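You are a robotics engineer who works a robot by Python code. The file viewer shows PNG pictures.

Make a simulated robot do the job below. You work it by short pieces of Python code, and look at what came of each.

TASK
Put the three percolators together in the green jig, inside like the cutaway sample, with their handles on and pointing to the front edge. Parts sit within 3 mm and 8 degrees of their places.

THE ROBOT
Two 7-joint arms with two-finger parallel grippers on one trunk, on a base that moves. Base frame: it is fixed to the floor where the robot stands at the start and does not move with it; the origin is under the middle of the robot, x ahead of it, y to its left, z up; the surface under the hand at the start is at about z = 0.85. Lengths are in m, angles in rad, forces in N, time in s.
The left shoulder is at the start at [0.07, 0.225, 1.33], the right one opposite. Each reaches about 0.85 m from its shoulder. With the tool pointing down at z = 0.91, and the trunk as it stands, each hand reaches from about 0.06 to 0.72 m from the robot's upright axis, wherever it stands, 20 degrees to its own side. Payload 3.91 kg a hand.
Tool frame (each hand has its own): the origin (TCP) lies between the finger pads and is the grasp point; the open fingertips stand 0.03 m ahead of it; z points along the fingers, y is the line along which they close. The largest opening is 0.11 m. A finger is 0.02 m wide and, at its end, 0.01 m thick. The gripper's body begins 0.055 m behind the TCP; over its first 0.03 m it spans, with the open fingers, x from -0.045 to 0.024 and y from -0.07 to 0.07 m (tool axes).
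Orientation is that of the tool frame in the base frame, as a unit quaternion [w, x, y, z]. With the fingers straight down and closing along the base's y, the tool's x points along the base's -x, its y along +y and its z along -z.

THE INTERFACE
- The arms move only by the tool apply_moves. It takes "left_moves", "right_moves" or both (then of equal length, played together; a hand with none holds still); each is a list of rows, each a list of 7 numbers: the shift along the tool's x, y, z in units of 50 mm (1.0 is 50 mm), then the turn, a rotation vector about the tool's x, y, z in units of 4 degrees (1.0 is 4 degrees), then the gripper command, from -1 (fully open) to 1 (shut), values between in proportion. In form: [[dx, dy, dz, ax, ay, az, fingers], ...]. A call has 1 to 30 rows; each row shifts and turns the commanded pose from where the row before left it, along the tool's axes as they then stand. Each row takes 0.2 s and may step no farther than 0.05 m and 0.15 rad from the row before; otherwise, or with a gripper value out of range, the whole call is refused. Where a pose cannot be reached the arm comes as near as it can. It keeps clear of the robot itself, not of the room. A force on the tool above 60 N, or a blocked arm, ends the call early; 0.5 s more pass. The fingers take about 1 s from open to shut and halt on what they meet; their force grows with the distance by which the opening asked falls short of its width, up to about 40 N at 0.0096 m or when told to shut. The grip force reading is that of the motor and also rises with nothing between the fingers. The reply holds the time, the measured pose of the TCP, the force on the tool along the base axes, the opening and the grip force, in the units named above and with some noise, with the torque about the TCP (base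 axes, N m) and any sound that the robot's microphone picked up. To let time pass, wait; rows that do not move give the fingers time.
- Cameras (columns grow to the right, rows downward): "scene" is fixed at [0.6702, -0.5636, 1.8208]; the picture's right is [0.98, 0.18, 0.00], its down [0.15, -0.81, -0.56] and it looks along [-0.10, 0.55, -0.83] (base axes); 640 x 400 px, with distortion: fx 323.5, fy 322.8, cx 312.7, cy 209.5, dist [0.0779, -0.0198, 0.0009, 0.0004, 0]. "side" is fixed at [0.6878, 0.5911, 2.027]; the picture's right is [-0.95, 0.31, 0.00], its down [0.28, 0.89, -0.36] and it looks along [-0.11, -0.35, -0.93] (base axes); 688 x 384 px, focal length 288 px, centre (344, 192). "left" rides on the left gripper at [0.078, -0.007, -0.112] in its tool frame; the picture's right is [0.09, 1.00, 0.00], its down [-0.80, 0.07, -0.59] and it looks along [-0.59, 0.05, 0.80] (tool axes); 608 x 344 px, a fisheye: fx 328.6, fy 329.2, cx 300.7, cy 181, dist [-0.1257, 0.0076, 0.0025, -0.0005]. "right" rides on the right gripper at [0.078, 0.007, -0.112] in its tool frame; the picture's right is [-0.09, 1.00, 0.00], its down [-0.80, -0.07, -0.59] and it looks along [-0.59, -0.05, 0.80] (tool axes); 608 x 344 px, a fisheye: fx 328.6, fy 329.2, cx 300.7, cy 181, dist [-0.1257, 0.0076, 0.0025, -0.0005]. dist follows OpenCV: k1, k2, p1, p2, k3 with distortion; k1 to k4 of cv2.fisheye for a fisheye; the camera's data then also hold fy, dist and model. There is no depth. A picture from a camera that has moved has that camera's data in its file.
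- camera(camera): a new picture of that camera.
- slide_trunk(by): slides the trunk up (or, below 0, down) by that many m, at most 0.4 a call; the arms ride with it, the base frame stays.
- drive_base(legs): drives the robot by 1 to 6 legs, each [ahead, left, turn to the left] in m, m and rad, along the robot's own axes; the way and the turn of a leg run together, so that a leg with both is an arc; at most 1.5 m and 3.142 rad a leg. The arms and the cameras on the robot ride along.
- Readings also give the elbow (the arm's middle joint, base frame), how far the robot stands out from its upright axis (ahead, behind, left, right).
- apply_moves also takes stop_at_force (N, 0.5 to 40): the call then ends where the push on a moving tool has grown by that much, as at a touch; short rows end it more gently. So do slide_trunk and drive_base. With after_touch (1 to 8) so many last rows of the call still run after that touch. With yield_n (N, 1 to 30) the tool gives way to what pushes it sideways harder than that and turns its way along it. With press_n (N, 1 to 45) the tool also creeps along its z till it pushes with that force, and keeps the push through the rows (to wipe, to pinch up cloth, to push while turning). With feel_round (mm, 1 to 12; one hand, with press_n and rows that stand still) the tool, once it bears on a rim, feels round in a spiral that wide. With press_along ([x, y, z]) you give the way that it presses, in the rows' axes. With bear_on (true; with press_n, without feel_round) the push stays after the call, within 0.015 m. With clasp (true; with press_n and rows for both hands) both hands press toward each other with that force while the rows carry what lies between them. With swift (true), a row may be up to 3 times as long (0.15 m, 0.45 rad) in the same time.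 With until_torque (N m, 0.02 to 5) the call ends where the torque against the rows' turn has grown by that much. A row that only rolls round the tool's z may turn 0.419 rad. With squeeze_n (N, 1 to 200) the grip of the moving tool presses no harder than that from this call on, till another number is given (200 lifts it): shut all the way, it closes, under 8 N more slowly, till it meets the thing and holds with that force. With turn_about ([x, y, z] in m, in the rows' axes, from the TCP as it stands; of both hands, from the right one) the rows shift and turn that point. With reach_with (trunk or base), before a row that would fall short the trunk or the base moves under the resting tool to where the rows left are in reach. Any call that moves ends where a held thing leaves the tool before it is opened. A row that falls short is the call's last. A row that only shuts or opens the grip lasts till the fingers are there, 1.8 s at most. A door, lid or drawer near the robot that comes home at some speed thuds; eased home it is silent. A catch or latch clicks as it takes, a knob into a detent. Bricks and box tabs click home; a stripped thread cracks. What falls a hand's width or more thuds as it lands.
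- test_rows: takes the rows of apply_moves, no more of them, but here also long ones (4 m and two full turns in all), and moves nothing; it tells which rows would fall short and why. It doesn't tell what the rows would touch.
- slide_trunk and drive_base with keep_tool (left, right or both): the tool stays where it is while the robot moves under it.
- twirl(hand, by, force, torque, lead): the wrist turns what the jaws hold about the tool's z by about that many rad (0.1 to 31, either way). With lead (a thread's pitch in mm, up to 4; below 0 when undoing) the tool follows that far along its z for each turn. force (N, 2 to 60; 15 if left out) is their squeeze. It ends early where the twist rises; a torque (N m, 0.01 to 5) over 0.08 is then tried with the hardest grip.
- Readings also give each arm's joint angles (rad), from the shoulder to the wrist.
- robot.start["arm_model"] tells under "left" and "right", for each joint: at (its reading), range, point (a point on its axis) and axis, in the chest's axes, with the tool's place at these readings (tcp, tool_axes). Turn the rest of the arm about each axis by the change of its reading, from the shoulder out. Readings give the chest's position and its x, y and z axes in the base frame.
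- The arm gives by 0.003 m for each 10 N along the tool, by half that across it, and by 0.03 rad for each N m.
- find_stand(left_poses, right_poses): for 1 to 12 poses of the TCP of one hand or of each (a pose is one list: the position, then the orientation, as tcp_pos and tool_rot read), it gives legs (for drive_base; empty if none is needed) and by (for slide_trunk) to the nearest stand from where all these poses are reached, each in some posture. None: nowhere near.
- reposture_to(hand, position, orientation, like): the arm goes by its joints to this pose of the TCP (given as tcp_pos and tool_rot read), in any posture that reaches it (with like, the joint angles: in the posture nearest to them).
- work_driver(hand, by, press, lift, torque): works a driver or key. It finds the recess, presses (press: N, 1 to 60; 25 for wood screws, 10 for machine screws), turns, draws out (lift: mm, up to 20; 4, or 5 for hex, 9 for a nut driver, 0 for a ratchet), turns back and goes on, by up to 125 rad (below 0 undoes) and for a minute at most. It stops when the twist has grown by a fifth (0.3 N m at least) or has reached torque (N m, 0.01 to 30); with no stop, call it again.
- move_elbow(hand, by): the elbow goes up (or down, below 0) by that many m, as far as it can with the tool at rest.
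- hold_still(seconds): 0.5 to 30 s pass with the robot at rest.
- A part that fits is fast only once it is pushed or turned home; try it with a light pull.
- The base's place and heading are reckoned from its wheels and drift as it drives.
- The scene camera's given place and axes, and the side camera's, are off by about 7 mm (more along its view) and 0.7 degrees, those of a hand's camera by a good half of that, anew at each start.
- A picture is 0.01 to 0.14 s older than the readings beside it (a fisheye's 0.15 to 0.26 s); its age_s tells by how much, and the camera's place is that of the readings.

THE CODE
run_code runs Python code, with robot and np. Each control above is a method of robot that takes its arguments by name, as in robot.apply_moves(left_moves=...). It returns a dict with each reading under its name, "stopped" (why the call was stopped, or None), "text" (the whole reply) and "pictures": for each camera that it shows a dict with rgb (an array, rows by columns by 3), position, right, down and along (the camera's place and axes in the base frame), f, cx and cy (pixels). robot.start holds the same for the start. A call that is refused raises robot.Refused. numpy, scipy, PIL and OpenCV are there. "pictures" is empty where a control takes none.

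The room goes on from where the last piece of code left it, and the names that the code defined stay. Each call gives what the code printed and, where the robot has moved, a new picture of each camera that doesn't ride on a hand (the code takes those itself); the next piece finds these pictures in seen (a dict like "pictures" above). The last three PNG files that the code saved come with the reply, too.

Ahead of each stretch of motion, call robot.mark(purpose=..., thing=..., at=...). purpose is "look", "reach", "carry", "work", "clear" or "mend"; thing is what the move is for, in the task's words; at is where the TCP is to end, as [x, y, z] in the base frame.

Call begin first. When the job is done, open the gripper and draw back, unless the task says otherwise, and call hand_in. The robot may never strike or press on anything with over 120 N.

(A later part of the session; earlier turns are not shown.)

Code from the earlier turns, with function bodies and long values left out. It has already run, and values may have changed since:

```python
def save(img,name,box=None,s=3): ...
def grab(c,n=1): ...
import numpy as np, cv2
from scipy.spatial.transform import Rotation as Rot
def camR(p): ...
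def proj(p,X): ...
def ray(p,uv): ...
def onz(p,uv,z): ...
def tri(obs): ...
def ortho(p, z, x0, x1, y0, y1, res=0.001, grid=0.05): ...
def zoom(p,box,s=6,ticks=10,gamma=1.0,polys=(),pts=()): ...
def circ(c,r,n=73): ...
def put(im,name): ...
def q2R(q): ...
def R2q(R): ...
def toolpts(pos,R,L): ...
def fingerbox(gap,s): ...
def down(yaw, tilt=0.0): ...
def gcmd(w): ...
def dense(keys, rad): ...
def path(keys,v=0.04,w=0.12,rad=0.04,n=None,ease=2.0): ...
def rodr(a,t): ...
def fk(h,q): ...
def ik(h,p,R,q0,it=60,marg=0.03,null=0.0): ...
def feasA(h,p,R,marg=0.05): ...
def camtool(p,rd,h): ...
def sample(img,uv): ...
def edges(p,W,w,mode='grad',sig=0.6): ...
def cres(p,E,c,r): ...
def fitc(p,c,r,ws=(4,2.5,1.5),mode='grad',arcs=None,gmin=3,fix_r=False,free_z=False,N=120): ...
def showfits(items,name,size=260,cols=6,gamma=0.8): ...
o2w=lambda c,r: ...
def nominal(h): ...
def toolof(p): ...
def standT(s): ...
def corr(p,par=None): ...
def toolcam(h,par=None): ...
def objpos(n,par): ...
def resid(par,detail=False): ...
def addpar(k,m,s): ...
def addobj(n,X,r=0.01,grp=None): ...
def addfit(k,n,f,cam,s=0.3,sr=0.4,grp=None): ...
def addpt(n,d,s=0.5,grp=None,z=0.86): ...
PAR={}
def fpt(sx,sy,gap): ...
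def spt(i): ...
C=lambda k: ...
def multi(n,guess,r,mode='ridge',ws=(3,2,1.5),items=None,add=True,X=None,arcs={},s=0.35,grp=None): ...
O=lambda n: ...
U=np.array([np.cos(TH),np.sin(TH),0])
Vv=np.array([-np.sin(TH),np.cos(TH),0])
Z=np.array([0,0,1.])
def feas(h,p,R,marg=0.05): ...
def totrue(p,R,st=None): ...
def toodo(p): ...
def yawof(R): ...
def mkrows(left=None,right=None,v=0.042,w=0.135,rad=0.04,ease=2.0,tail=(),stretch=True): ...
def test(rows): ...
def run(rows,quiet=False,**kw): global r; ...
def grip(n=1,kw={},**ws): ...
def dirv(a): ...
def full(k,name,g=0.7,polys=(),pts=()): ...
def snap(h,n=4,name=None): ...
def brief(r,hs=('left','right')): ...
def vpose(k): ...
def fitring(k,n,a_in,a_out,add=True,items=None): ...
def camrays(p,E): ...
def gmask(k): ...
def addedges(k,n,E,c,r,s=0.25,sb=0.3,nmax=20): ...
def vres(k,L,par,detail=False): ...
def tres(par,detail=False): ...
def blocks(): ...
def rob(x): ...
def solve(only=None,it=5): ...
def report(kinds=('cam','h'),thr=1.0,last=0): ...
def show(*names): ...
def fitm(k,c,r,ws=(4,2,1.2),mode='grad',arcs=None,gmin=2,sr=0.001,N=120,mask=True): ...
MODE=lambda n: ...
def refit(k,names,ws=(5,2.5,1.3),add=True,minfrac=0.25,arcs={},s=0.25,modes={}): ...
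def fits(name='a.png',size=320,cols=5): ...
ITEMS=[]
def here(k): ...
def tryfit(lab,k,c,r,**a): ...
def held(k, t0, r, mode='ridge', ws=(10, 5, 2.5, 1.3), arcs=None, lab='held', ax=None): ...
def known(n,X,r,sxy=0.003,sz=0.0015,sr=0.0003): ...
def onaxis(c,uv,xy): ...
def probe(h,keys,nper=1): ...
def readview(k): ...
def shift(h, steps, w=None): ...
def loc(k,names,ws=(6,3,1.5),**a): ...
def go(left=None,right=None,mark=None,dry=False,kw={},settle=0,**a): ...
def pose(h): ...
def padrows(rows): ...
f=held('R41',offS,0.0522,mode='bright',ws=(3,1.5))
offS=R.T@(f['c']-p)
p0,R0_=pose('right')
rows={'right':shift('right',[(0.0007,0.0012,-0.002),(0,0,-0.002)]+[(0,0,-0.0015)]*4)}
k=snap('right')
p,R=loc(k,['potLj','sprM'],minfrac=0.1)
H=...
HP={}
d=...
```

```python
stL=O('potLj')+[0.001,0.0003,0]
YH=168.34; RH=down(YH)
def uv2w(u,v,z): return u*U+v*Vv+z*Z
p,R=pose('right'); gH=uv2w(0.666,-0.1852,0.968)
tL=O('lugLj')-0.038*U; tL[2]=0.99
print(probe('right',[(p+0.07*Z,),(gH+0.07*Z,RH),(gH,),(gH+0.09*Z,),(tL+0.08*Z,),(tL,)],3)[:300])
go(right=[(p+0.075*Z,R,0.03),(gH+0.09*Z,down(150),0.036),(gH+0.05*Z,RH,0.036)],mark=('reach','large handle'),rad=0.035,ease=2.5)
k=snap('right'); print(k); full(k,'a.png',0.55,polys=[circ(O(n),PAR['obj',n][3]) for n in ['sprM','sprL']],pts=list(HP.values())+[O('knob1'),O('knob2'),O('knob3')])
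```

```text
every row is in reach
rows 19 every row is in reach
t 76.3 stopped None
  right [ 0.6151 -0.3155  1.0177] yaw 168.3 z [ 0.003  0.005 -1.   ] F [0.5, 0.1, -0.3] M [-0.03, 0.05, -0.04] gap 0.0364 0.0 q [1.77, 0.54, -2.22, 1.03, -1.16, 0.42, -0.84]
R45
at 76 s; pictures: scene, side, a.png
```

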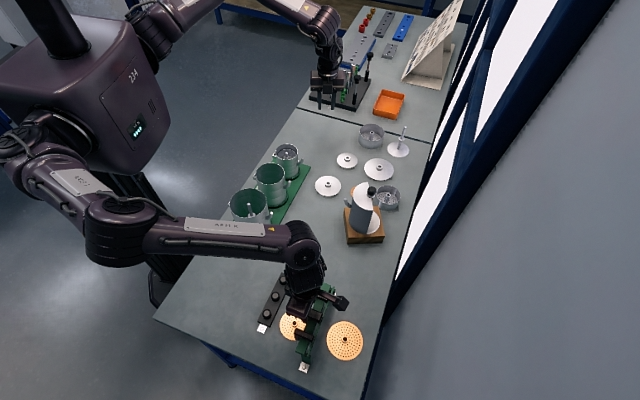

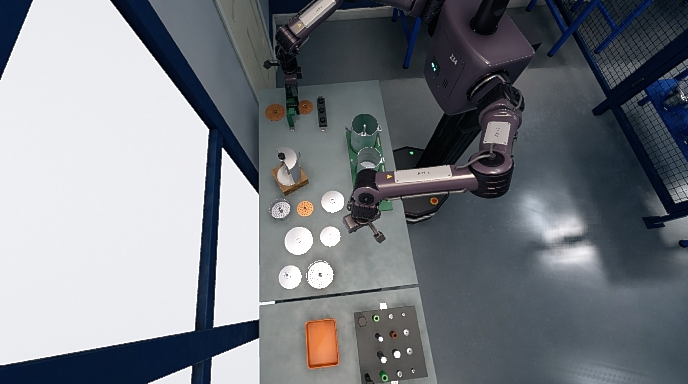

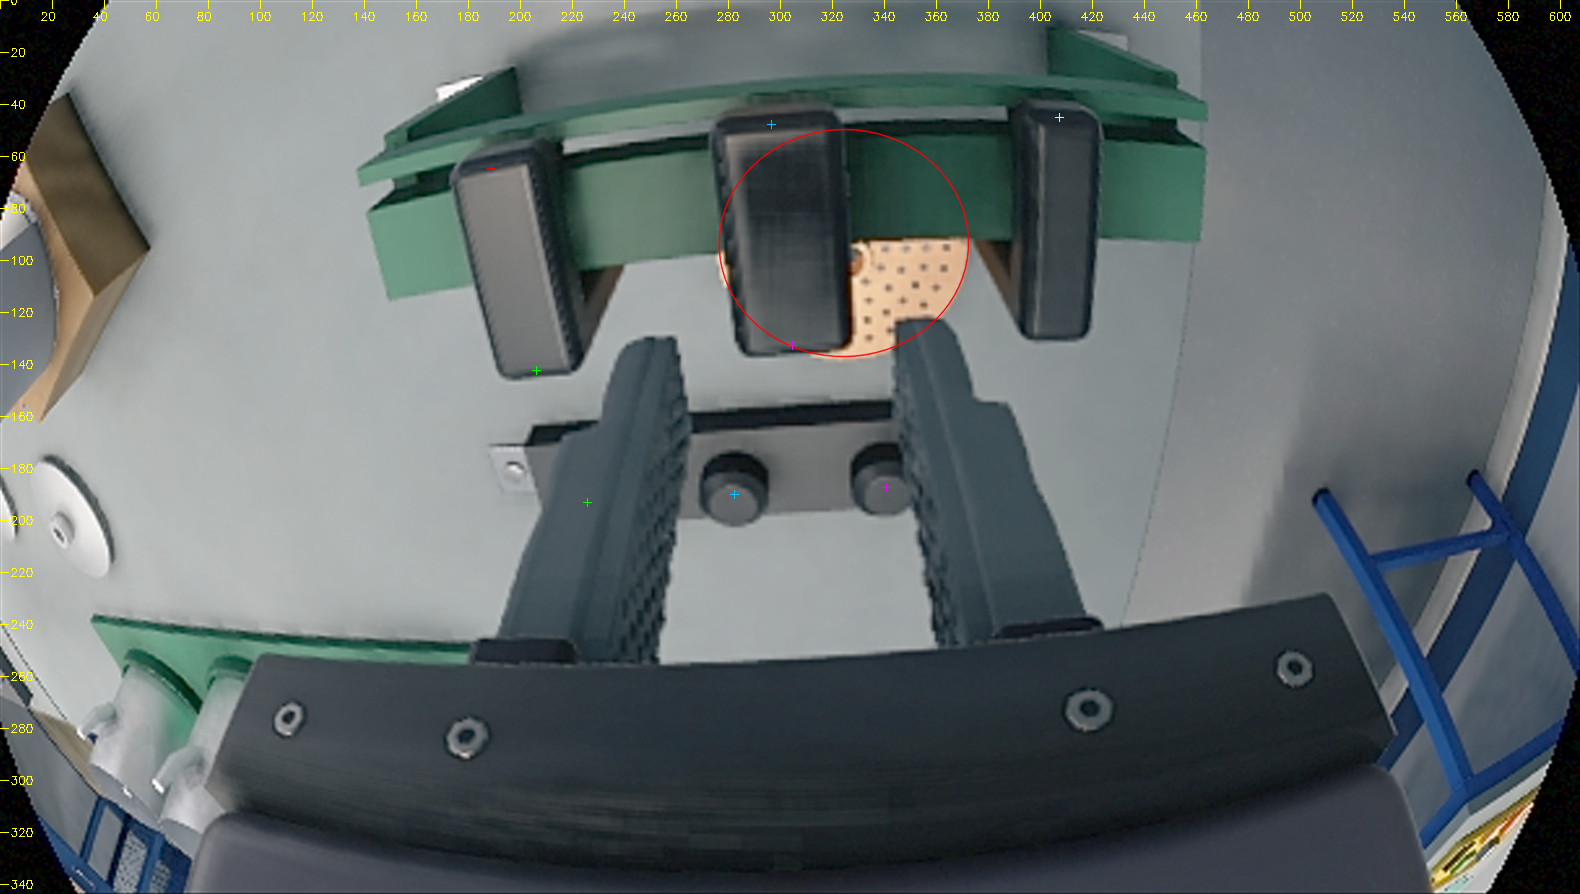

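```python
k='R45'
refit(k,['sprM','lidM'],ws=(3,2,1.3),minfrac=0.12); addpt('knob2',{k:(282.4,193)},0.6); addpt('knob3',{k:(340.5,189.5)},0.8); addpt('jigBL',{k:(35.2,238)},0.8)
addpt('rackNL',dict(R45=(149.5,115.2),R0=(310.7,139.5),R41=(62.5,100.5)),0.6)
addpt('rackNR',dict(R45=(461.8,92.8),R0=(170,128),R36=(33,176.5)),0.6)
addpt('rackFL',dict(R45=(137.3,65),R0=(307.5,162),R41=(52.5,114)),0.6)
addpt('rackFR',dict(R45=(464.5,39.5),R36=(26.5,187.5)),0.6)
solve(); report(kinds=(),last=1); ITEMS.clear()
for n in ['rackNL','rackNR','rackFL','rackFR']: print(n,round(O(n)@U,4),round(O(n)@Vv,4),round(O(n)[2],4))
def orthoT(c,z,u0,u1,v0,v1,res=0.0002,gamma=0.55,grid=0.01):
    us=np.arange(u1,u0,-res); vs=np.arange(v1,v0,-res); W=us[:,None,None]*U+vs[None,:,None]*Vv+z*Z
    uv=proj(c,W).astype(np.float32); img=(255*(c['rgb']/255.)**gamma).astype(np.uint8); im=cv2.remap(img,uv[...,0],uv[...,1],cv2.INTER_CUBIC)
    for gu in np.arange(np.ceil(u0/grid)*grid,u1,grid):
        rr=int(round((u1-gu)/res)); cv2.putText(im,'%.3f'%gu,(0,rr+4),0,0.4,(255,255,0),1)
        for gv in np.arange(np.ceil(v0/grid)*grid,v1,grid): cv2.drawMarker(im,(int(round((v1-gv)/res)),rr),(255,0,0),0,5,1)
    for gv in np.arange(np.ceil(v0/grid)*grid,v1,grid): cv2.putText(im,'%.2f'%gv,(int(round((v1-gv)/res))-18,12),0,0.4,(255,255,0),1)
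    return im
zr=np.mean([O(n)[2] for n in ['rackNL','rackNR','rackFL','rackFR']])
put(orthoT(C(k),zr,0.645,0.725,-0.28,-0.09,0.00012),'a.png'); put(orthoT(C(k),0.97,0.645,0.725,-0.28,-0.09,0.00012),'b.png')
```

```text
R45 sprM [ 0.5813 -0.3244  0.8543] d [-0.8  1. ] r 0.0429 0.25 0.24
   R45 lidM [0.5983 0.1924 0.8611] d [0.4 0.6] r 0.0488 0.21 0.95
chi2 487.1 n 2090 par 438
('view', 'R45') [-0.  -0.8 -0.8 -1.3  0.5 -0.7]
  res ('L0', 'jigBL', array([-1.01, -0.19]))
  res ('R0', 'lugM', array([1.05, 0.33]))
  res ('R18', 'lugM', array([-0.16, -1.12]))
  res ('L17', 'topS', array([-1.38,  0.39]))
  res ('R21', 'jigBL', array([-0.54,  1.16]))
  res ('R36', 'jigBR', array([-0.26,  1.3 ]))
rackNL 0.6771 -0.0913 0.9546
rackNR 0.6775 -0.2804 0.9562
rackFL 0.7116 -0.0916 0.955
rackFR 0.7119 -0.2808 0.9562
at 76 s; pictures: a.png, b.png
```

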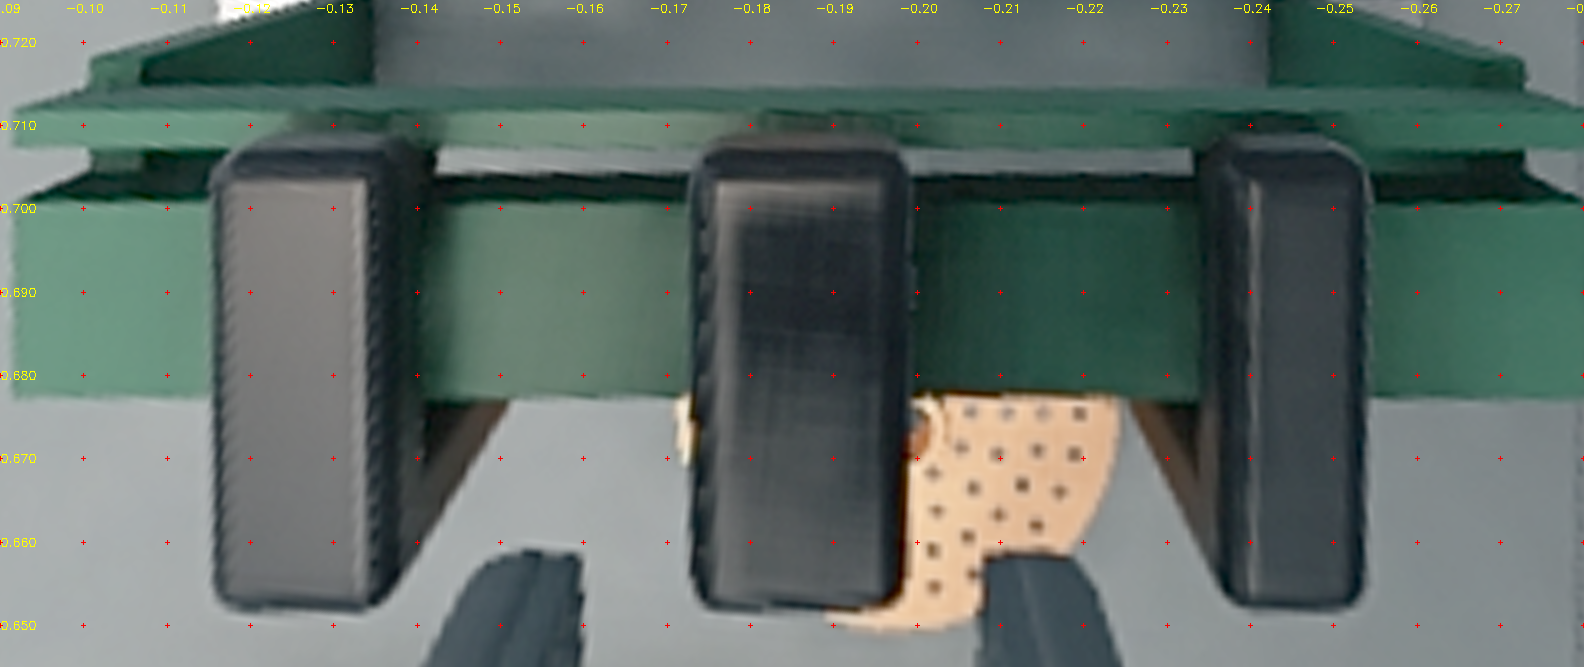

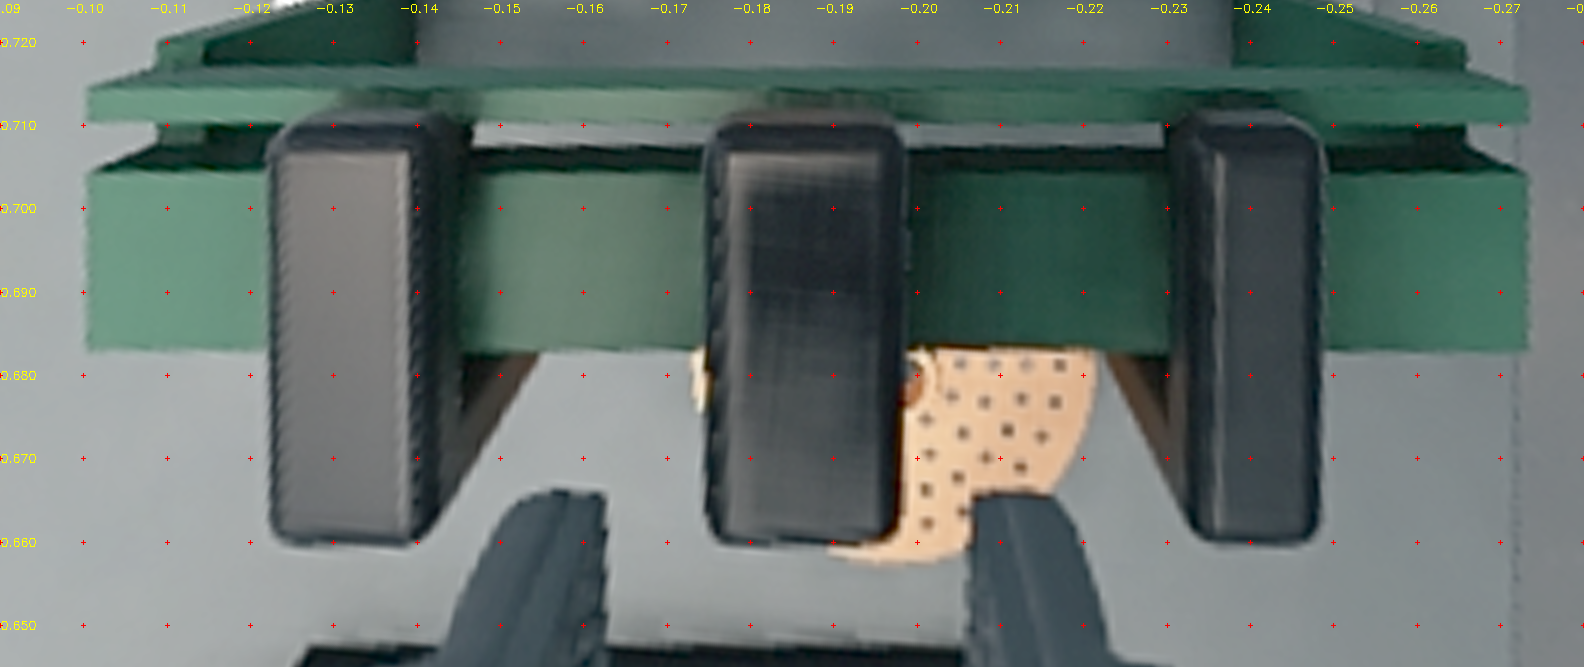

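```python
gH=uv2w(0.664,-0.1865,0.968); e=here('R45')
go(right=[(gH+e+0.025*Z,RH,0.035),(gH+e,None,0.034)],mark=('reach','large handle'),v=0.02,rad=0.01)
grip(right=0.0)
k=snap('right'); print(k); full(k,'a.png',0.5,pts=[O(n) for n in ['rackNL','rackNR','rackFL','rackFR']])
```

```text
rows 5 every row is in reach
t 77.7 stopped None
  right [ 0.6113 -0.3162  0.9682] yaw 168.4 z [ 0.    -0.006 -1.   ] F [-0.4, -0.2, 0.3] M [-0.02, 0.01, -0.01] gap 0.0343 0.0 q [1.66, 0.52, -2.22, 0.98, -1.09, 0.39, -0.83]
t 78.5 stopped None
  right [ 0.6112 -0.3162  0.9687] yaw 168.4 z [ 0.    -0.006 -1.   ] F [-1.1, -0.1, -0.8] M [-0.04, -0.04, 0.0] gap 0.0248 40.0 q [1.66, 0.52, -2.22, 0.98, -1.09, 0.39, -0.83]
R46
at 79 s; pictures: scene, side, a.png
```

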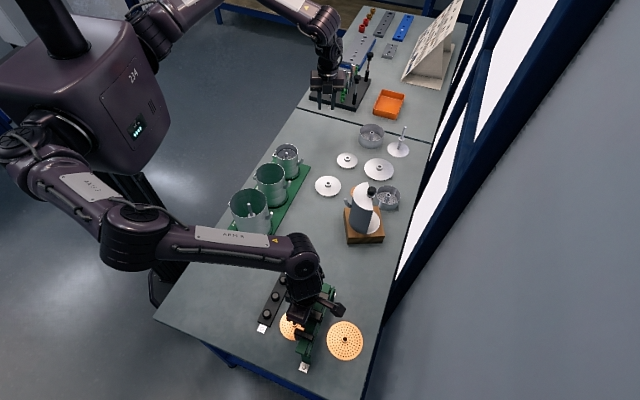

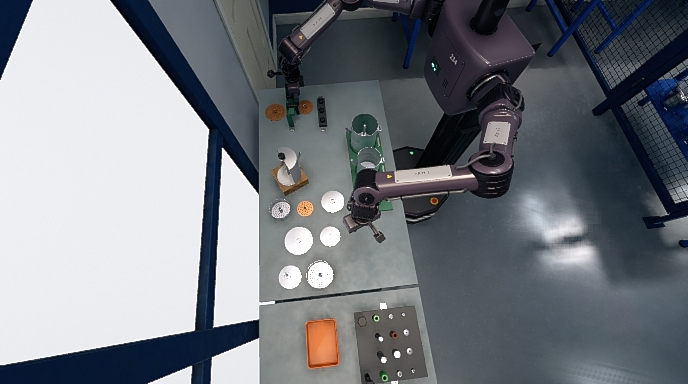

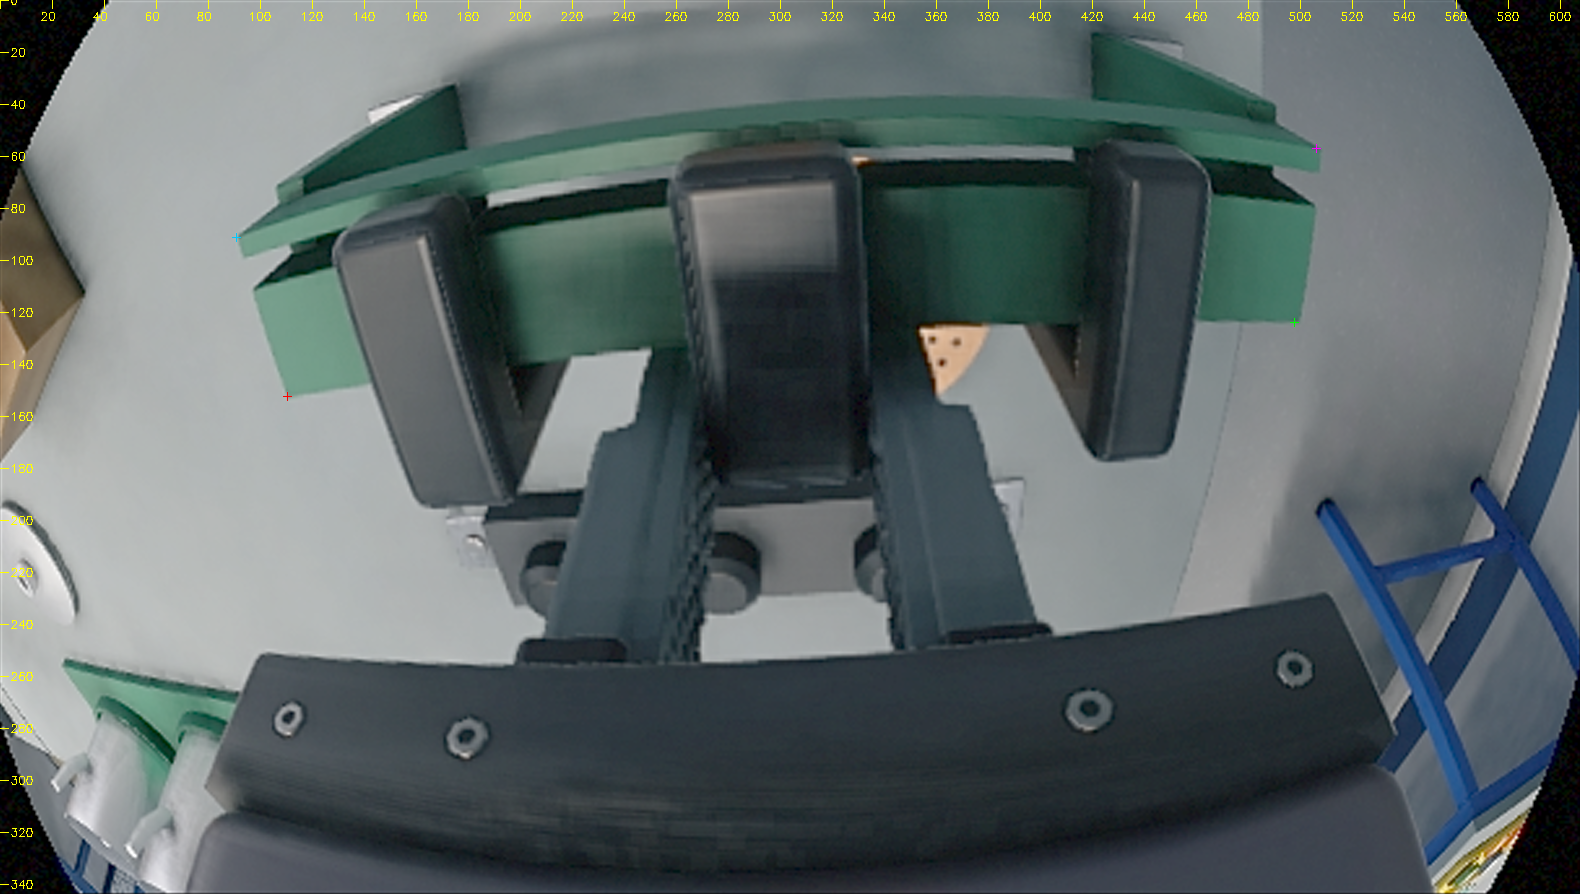

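```python
for n,uv in dict(rackNL=(111.5,152.3),rackNR=(500,123.7),rackFL=(91.5,90.5),rackFR=(507.5,57.5)).items(): addpt(n,{k:uv},0.7)
solve(); report(kinds=(),last=1,thr=1.4)
def slot_u(): return np.mean([O(n)@U for n in ['rackFL','rackFR']])-0.0075, np.mean([O(n)[2] for n in ['rackNL','rackNR','rackFL','rackFR']])
p,R=vpose(k); us,zr=slot_u(); print(us,zr,p@U,p@Vv)
put(orthoT(C(k),zr,0.645,0.725,-0.23,-0.14,0.0001),'c.png')
offT=R.T@(uv2w(us,p@Vv,zr)-p); RgH=R; print(offT); KH=k
p0,R0_=pose('right')
d=O('lugLj')-O('potLj'); yl=np.degrees(np.arctan2(d[1],d[0])); print('lug',yl,O('lugLj'))
Rn=Rot.from_euler('z',yl-YH,degrees=True).as_matrix()@R0_; t=O('lugLj')-Rn@offT
go(right=[(p0+0.075*Z,R0_),(np.array([0.36,-0.15,1.05]),),(t-0.055*Vv-0.006*U+0.05*Z,Rn),(t+0.04*Z,)],mark=('carry','large handle'),rad=[0.035,0.06,0.03],ease=2.5)
k=snap('right'); print(k); p,R=pose('right'); full(k,'a.png',0.5,polys=[circ(O(n),PAR['obj',n][3]) for n in ['potLj','potMj']],pts=[O('lugLj'),O('lugMj'),p+R@offT])
```

```text
chi2 489.2 n 2098 par 444
('view', 'R46') [ 0.   0.6 -0.3 -0.3  0.1  0.2]
0.7043072934019396 0.9555371534365319 0.6623854592162846 -0.18554185700975728
[ 0.04190411 -0.00003158  0.01294482]
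lug 166.71881559754067 [ 0.31503607 -0.0233535   0.97770677]
rows 16 every row is in reach
t 82.8 stopped None
  right [ 0.2753 -0.0141  1.0321] yaw 166.8 z [-0.002 -0.007 -1.   ] F [-0.1, -0.2, 0.1] M [0.01, 0.0, 0.0] gap 0.0248 39.7 q [1.81, 0.21, -1.88, 2.24, -1.23, 0.03, 0.66]
R47
at 83 s; pictures: scene, side, c.png, a.png
```

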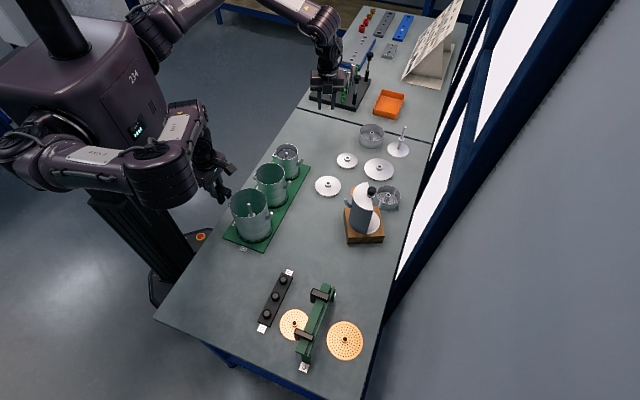

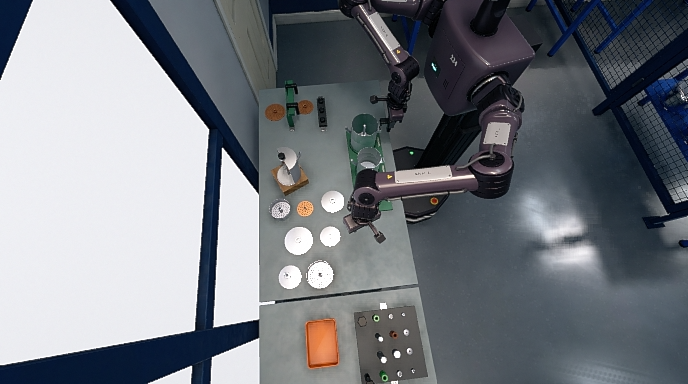

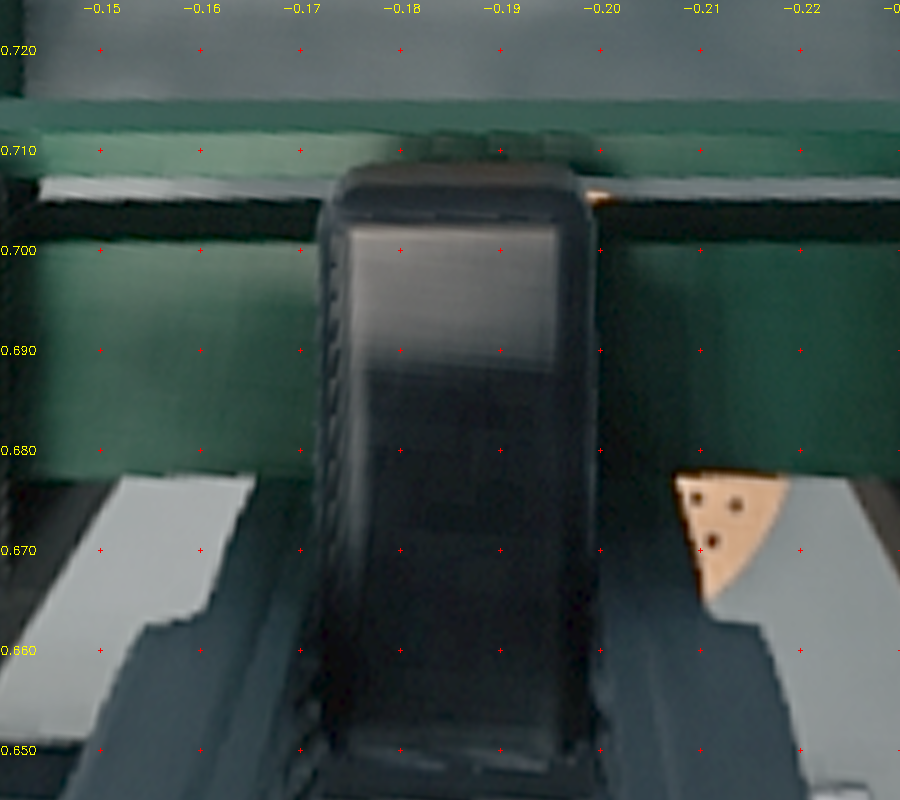

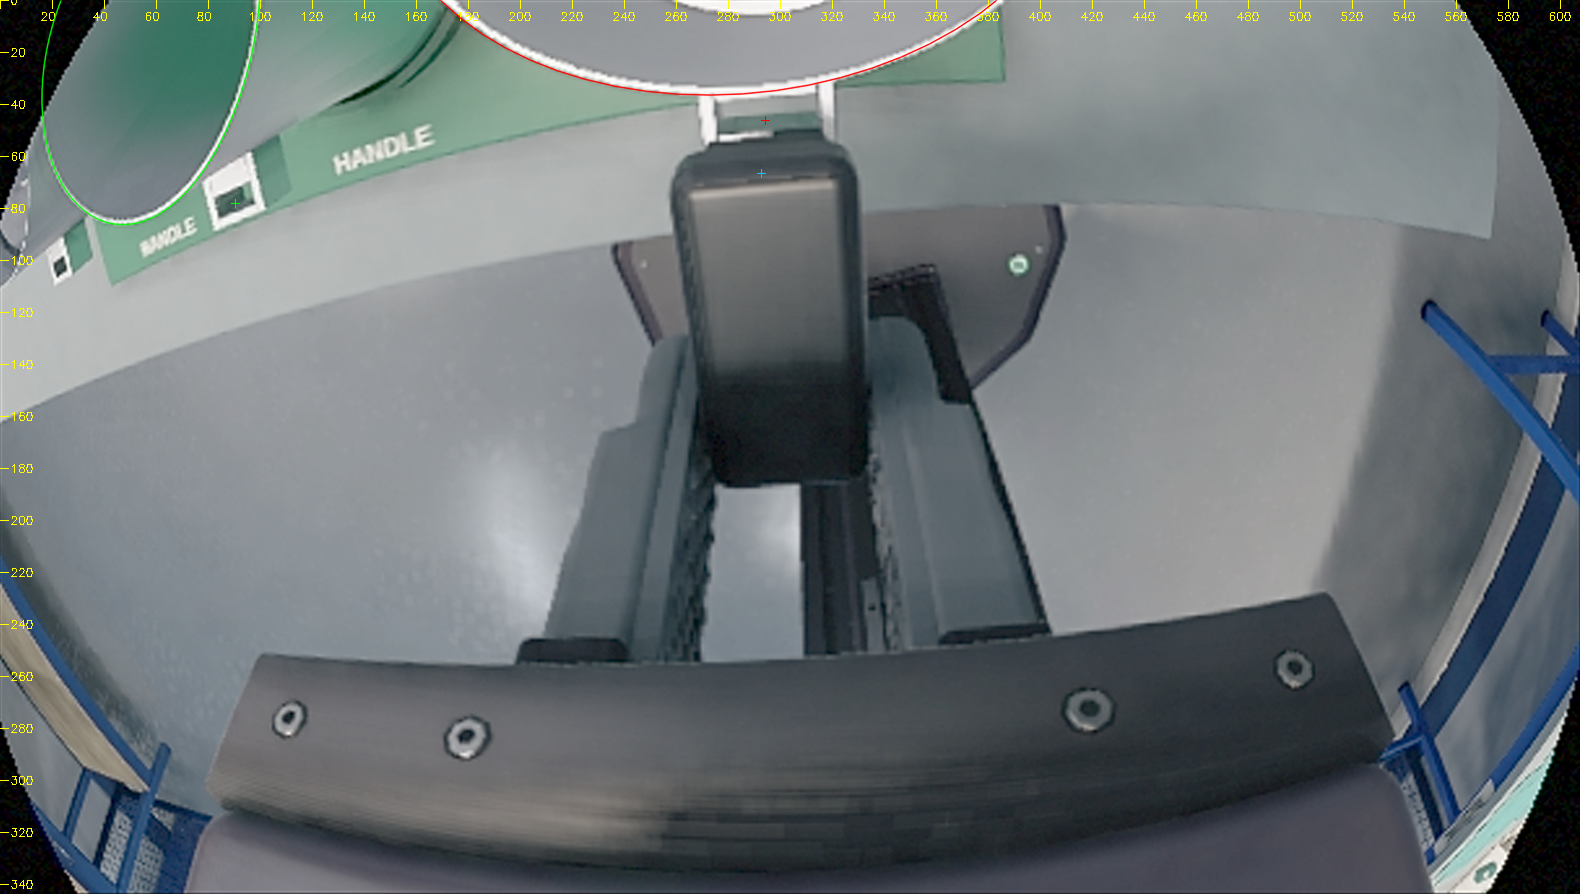

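```python
k='R47'
loc(k,['potLj','potMj'],ws=(4,2,1.3),minfrac=0.1); ITEMS.clear()
addpt('jigFR',{k:(386.5,31.3)},0.7); addpt('jigFL',{k:(43.3,109.5)},0.8); addpt('lugMj',{k:(89.7,77.3)},0.6); addpt('lugSj',{k:(23.3,102.3)},0.8)
solve(); report(kinds=(),last=1,thr=1.4)
p,R=vpose(k); T=p+R@offT; print('tongue root',T,'lug',O('lugLj'),'d uv',(O('lugLj')-T)@U,(O('lugLj')-T)@Vv)
def rect(c,yaw,a,b):
    e1=dirv(yaw); e2=dirv(yaw+90); return np.array([c+e1*x*a/2+e2*y*b/2 for x,y in [(1,1),(1,-1),(-1,-1),(-1,1),(1,1)]])
put(zoom(C(k),(255,25,335,80),18,5,0.6),'a.png')
put(zoom(C(k),(255,25,335,80),18,5,0.6,[rect(O('lugLj'),yl,0.007,0.020),rect(T+0.02*R[:,2],yl,0.005,0.018)]),'b.png')
```

```text
R47 potLj [ 0.3819 -0.04    1.0121] d [ 1.  -1.1] r 0.056 0.19 0.26
   R47 potMj [0.4111 0.1026 0.992 ] d [ 1.  -0.1] r 0.0478 0.11 0.41
chi2 7.4 n 40 par 6
  view R47 [-0.5  1.  -1.  -0.  -0.4 -0.5]
chi2 497.1 n 2146 par 450
('view', 'R47') [-0.4  0.8 -0.8 -0.1 -0.6 -0.3]
tongue root [ 0.31554341 -0.02287028  1.01834297] lug [ 0.31508591 -0.02341263  0.97768299] d uv -0.00033844817158715305 -0.000623620287255007
at 83 s; pictures: a.png, b.png
```

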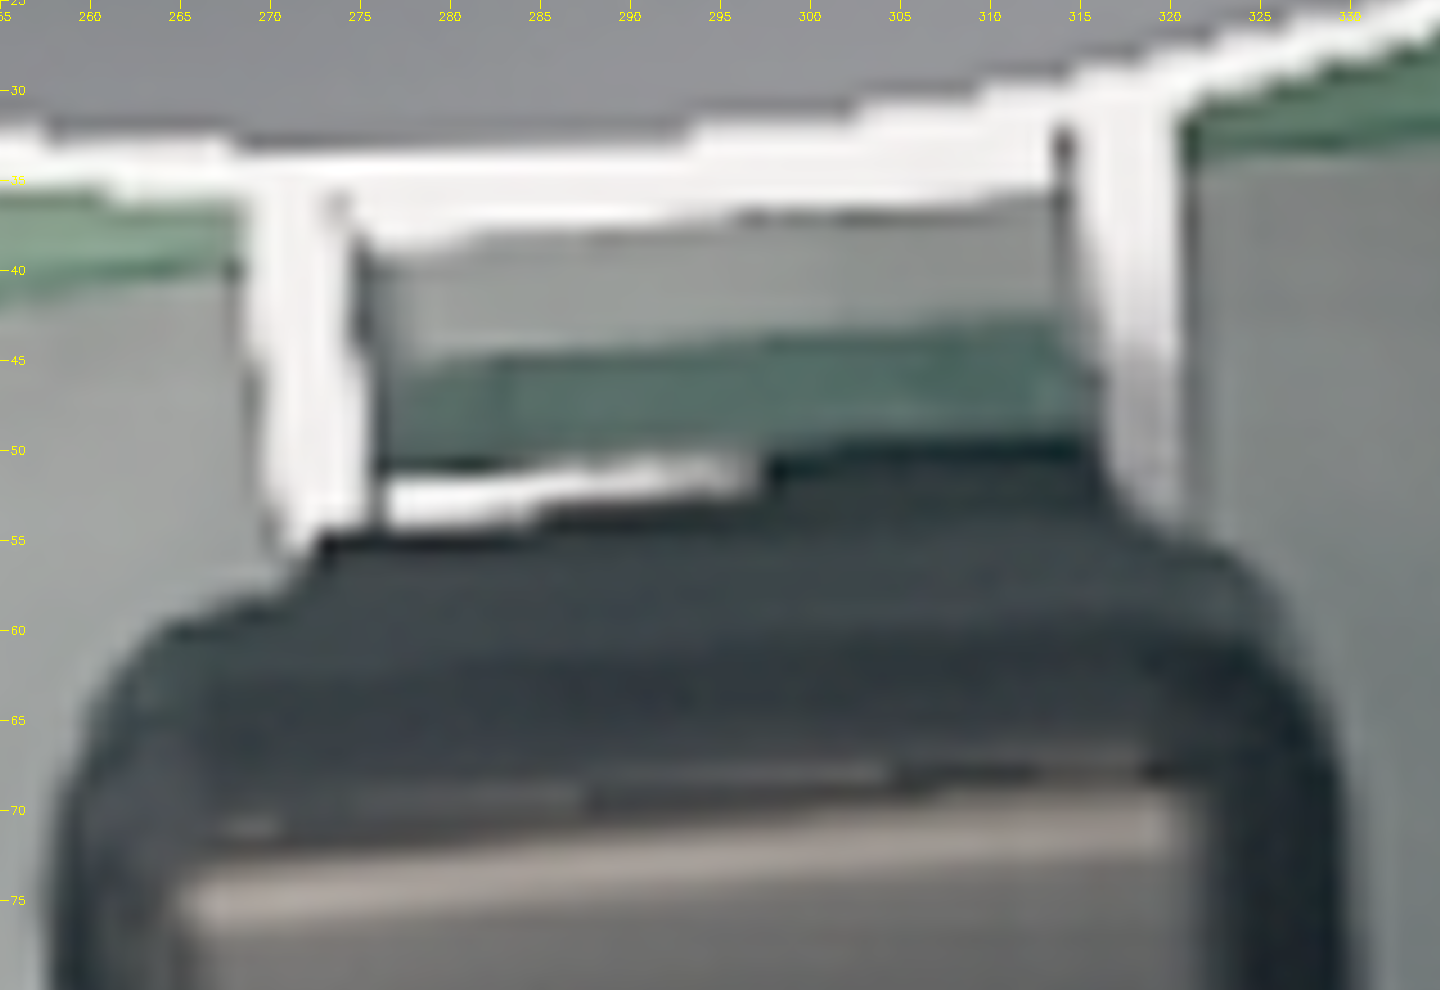

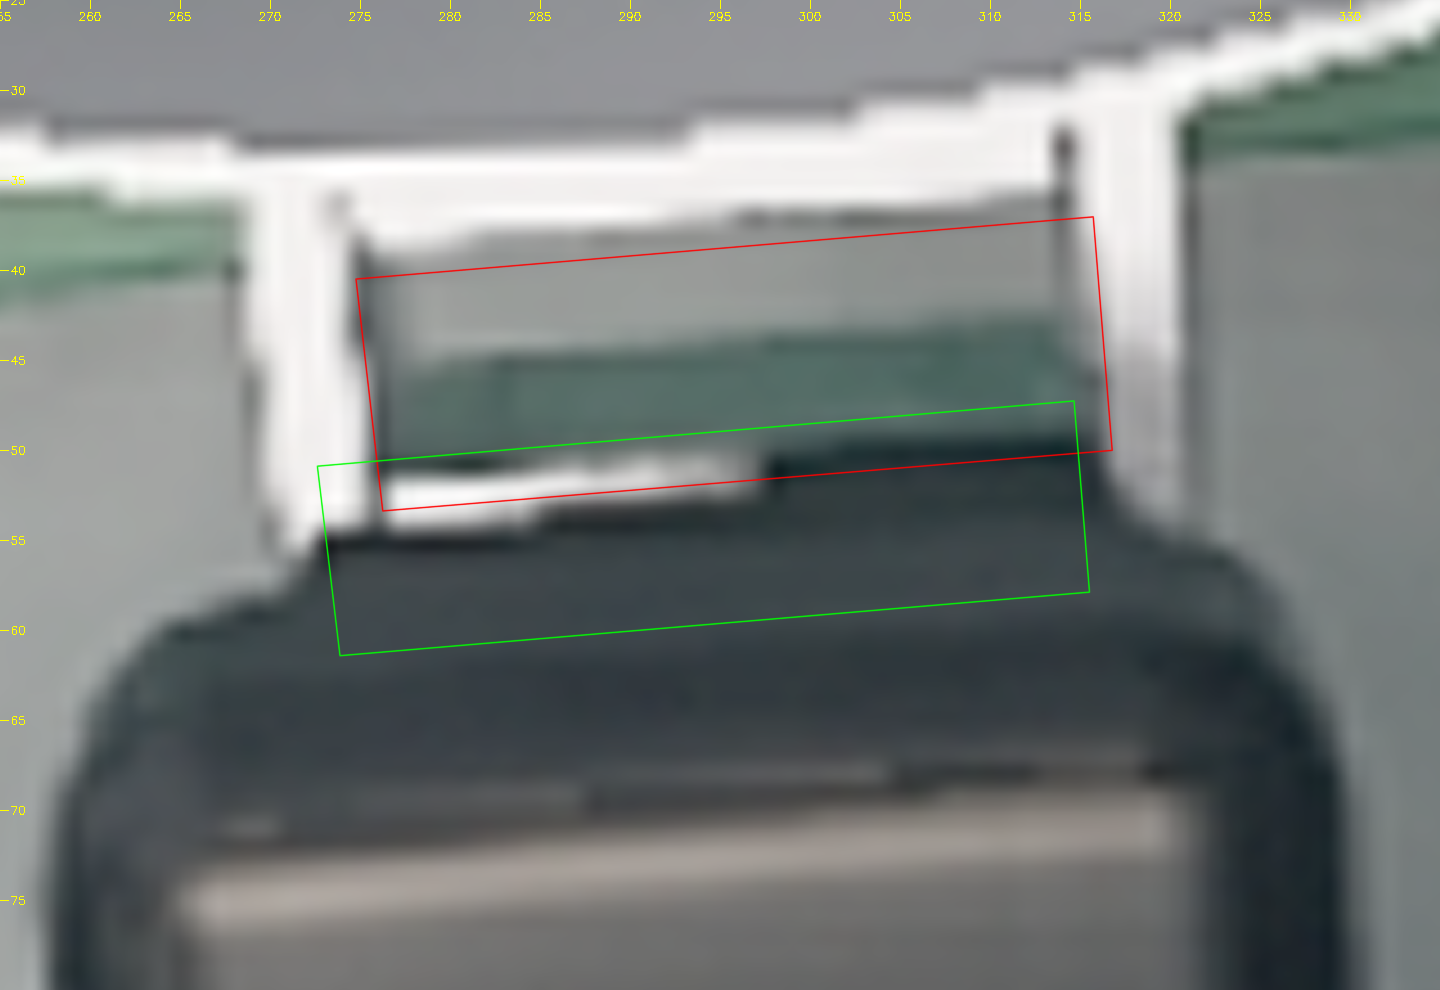

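```python
addpt('lugLj',{k:(295.3,44.1)},0.4); solve()
rows={'right':shift('right',[(0.0003,0.0001,-0.005),(0,0,-0.007),(0,0,-0.005),(0,0,-0.002),(0,0,0)])}
robot.mark(purpose='carry',thing='large handle',at=[float(x) for x in pose('right')[0]-0.04*Z])
run(rows)
k=snap('right'); p,R=loc(k,['potLj','potMj'],ws=(4,2,1.3),minfrac=0.1); ITEMS.clear()
T=p+R@offT; print('tongue root',T,'lug',O('lugLj'),'d uv',(O('lugLj')-T)@U,(O('lugLj')-T)@Vv)
put(np.vstack([zoom(C(k),(255,25,335,70),16,5,0.6),zoom(C(k),(255,25,335,70),16,5,0.6,[rect(O('lugLj'),yl,0.007,0.020),rect(T+0.016*R[:,2],yl,0.005,0.018)])]),'a.png')
```

```text
chi2 498.7 n 2148 par 450
t 83.8 stopped None
  right [ 0.2754 -0.0155  1.0129] yaw 166.8 z [-0.003 -0.008 -1.   ] F [-0.6, -0.2, 0.0] M [0.05, 0.05, 0.04] gap 0.0248 39.9 q [1.77, 0.2, -1.92, 2.22, -1.21, -0.03, 0.64]
   R48 potLj [ 0.3805 -0.0399  1.0122] d [-0.5 -0.9] r 0.055 0.21 0.28
   R48 potMj [0.4094 0.1004 0.9921] d [-0.8 -2.3] r 0.047 0.12 0.38
chi2 9.4 n 40 par 6
  view R48 [ 0.2  0.7  1.  -1.2  0.1 -0.7]
tongue root [ 0.31636863 -0.02434961  1.0009531 ] lug [ 0.31534871 -0.02328488  0.97743915] d uv -0.0012140563228598372 0.0008366384395515222
at 84 s; pictures: scene, side, a.png
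```

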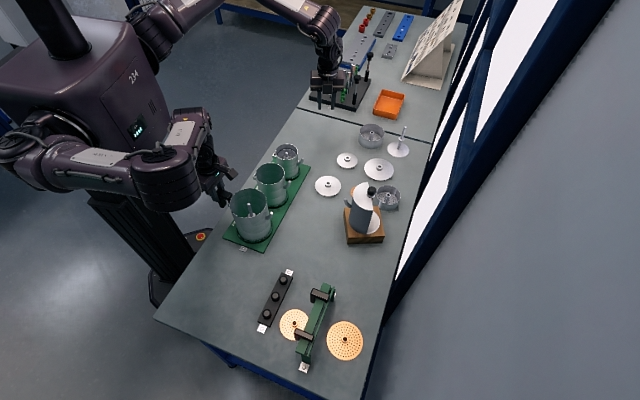

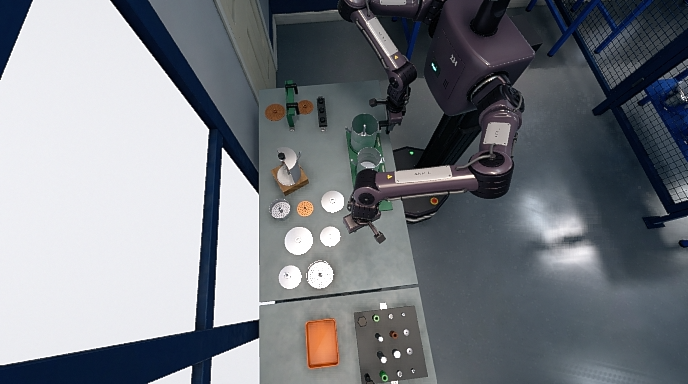

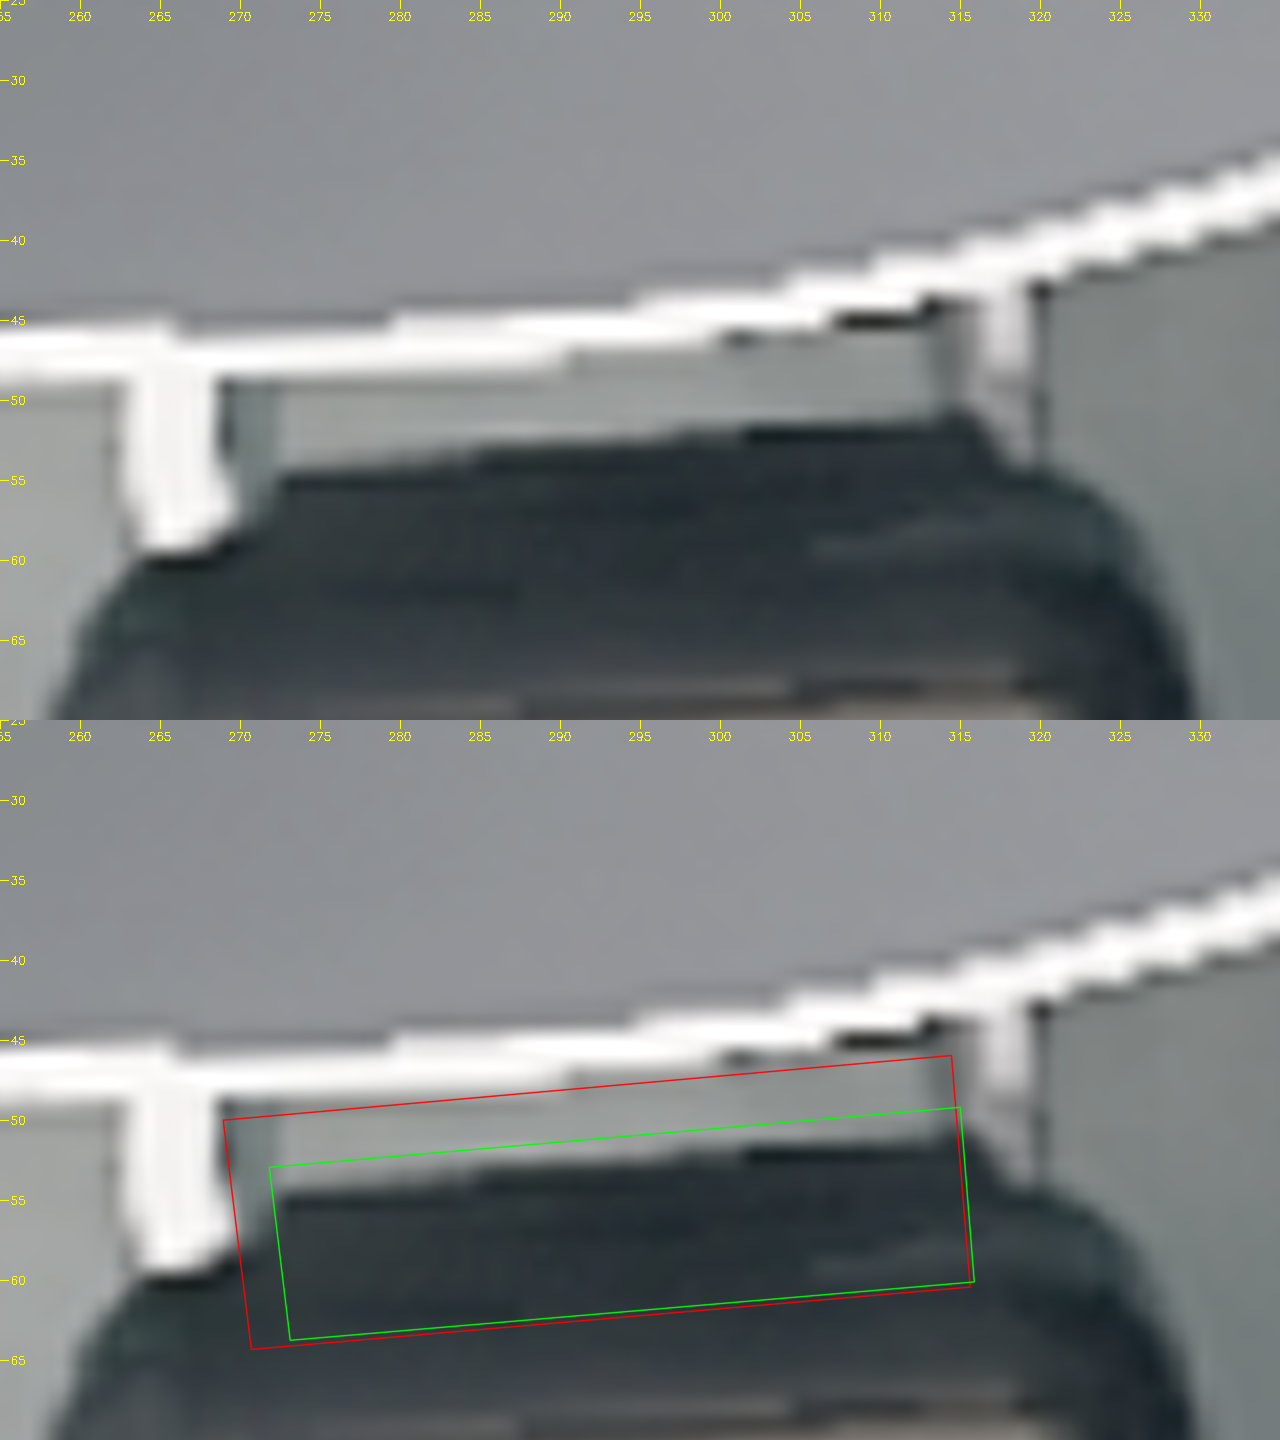

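```python
d=-0.0008*U+0.001*Vv
rows={'right':shift('right',[d-0.001*Z]+[(0,0,-0.0025)]*10)}
robot.mark(purpose='carry',thing='large handle',at=[float(x) for x in pose('right')[0]-0.023*Z])
run(rows,stop_at_force=6)
k=snap('right'); p,R=loc(k,['potLj','potMj'],ws=(4,2,1.3),minfrac=0.1); ITEMS.clear()
T=p+R@offT; print('tongue root',T,'lug',O('lugLj'),'d uv',(O('lugLj')-T)@U,(O('lugLj')-T)@Vv)
full(k,'a.png',0.5)
```

```text
t 86.7 stopped stopped in row 11 (right hand): the force on the tool changed by as much as was asked; the commanded pose now lies on the row's line, as far along as the tool got
  right [ 0.2748 -0.0136  0.9909] yaw 166.9 z [-0.007 -0.003 -1.   ] F [0.0, 0.1, -1.1] M [0.23, 0.11, 0.02] gap 0.0248 40.0 q [1.72, 0.18, -1.97, 2.19, -1.18, -0.08, 0.61]
  > heard: snap
  > stopped in row 11 (right hand): the force on the tool changed by as much as was asked; the commanded pose now lies on the row's line, as far along as the tool got
   R49 potLj [ 0.3801 -0.0389  1.0122] d [-0.9  0.1] r 0.0554 0.3 0.29
   R49 potMj [0.41   0.1027 0.9921] d [-0.1  0. ] r 0.0476 0.1 0.32
chi2 11.7 n 40 par 6
  view R49 [ 0.7 -0.1 -0.1 -0.6  0.2 -2.1]
tongue root [ 0.31617568 -0.02327271  0.9775383 ] lug [ 0.31534871 -0.02328488  0.97743915] d uv -0.0008074449300857788 -0.00017904834321410857
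at 87 s; pictures: scene, side, a.png
```

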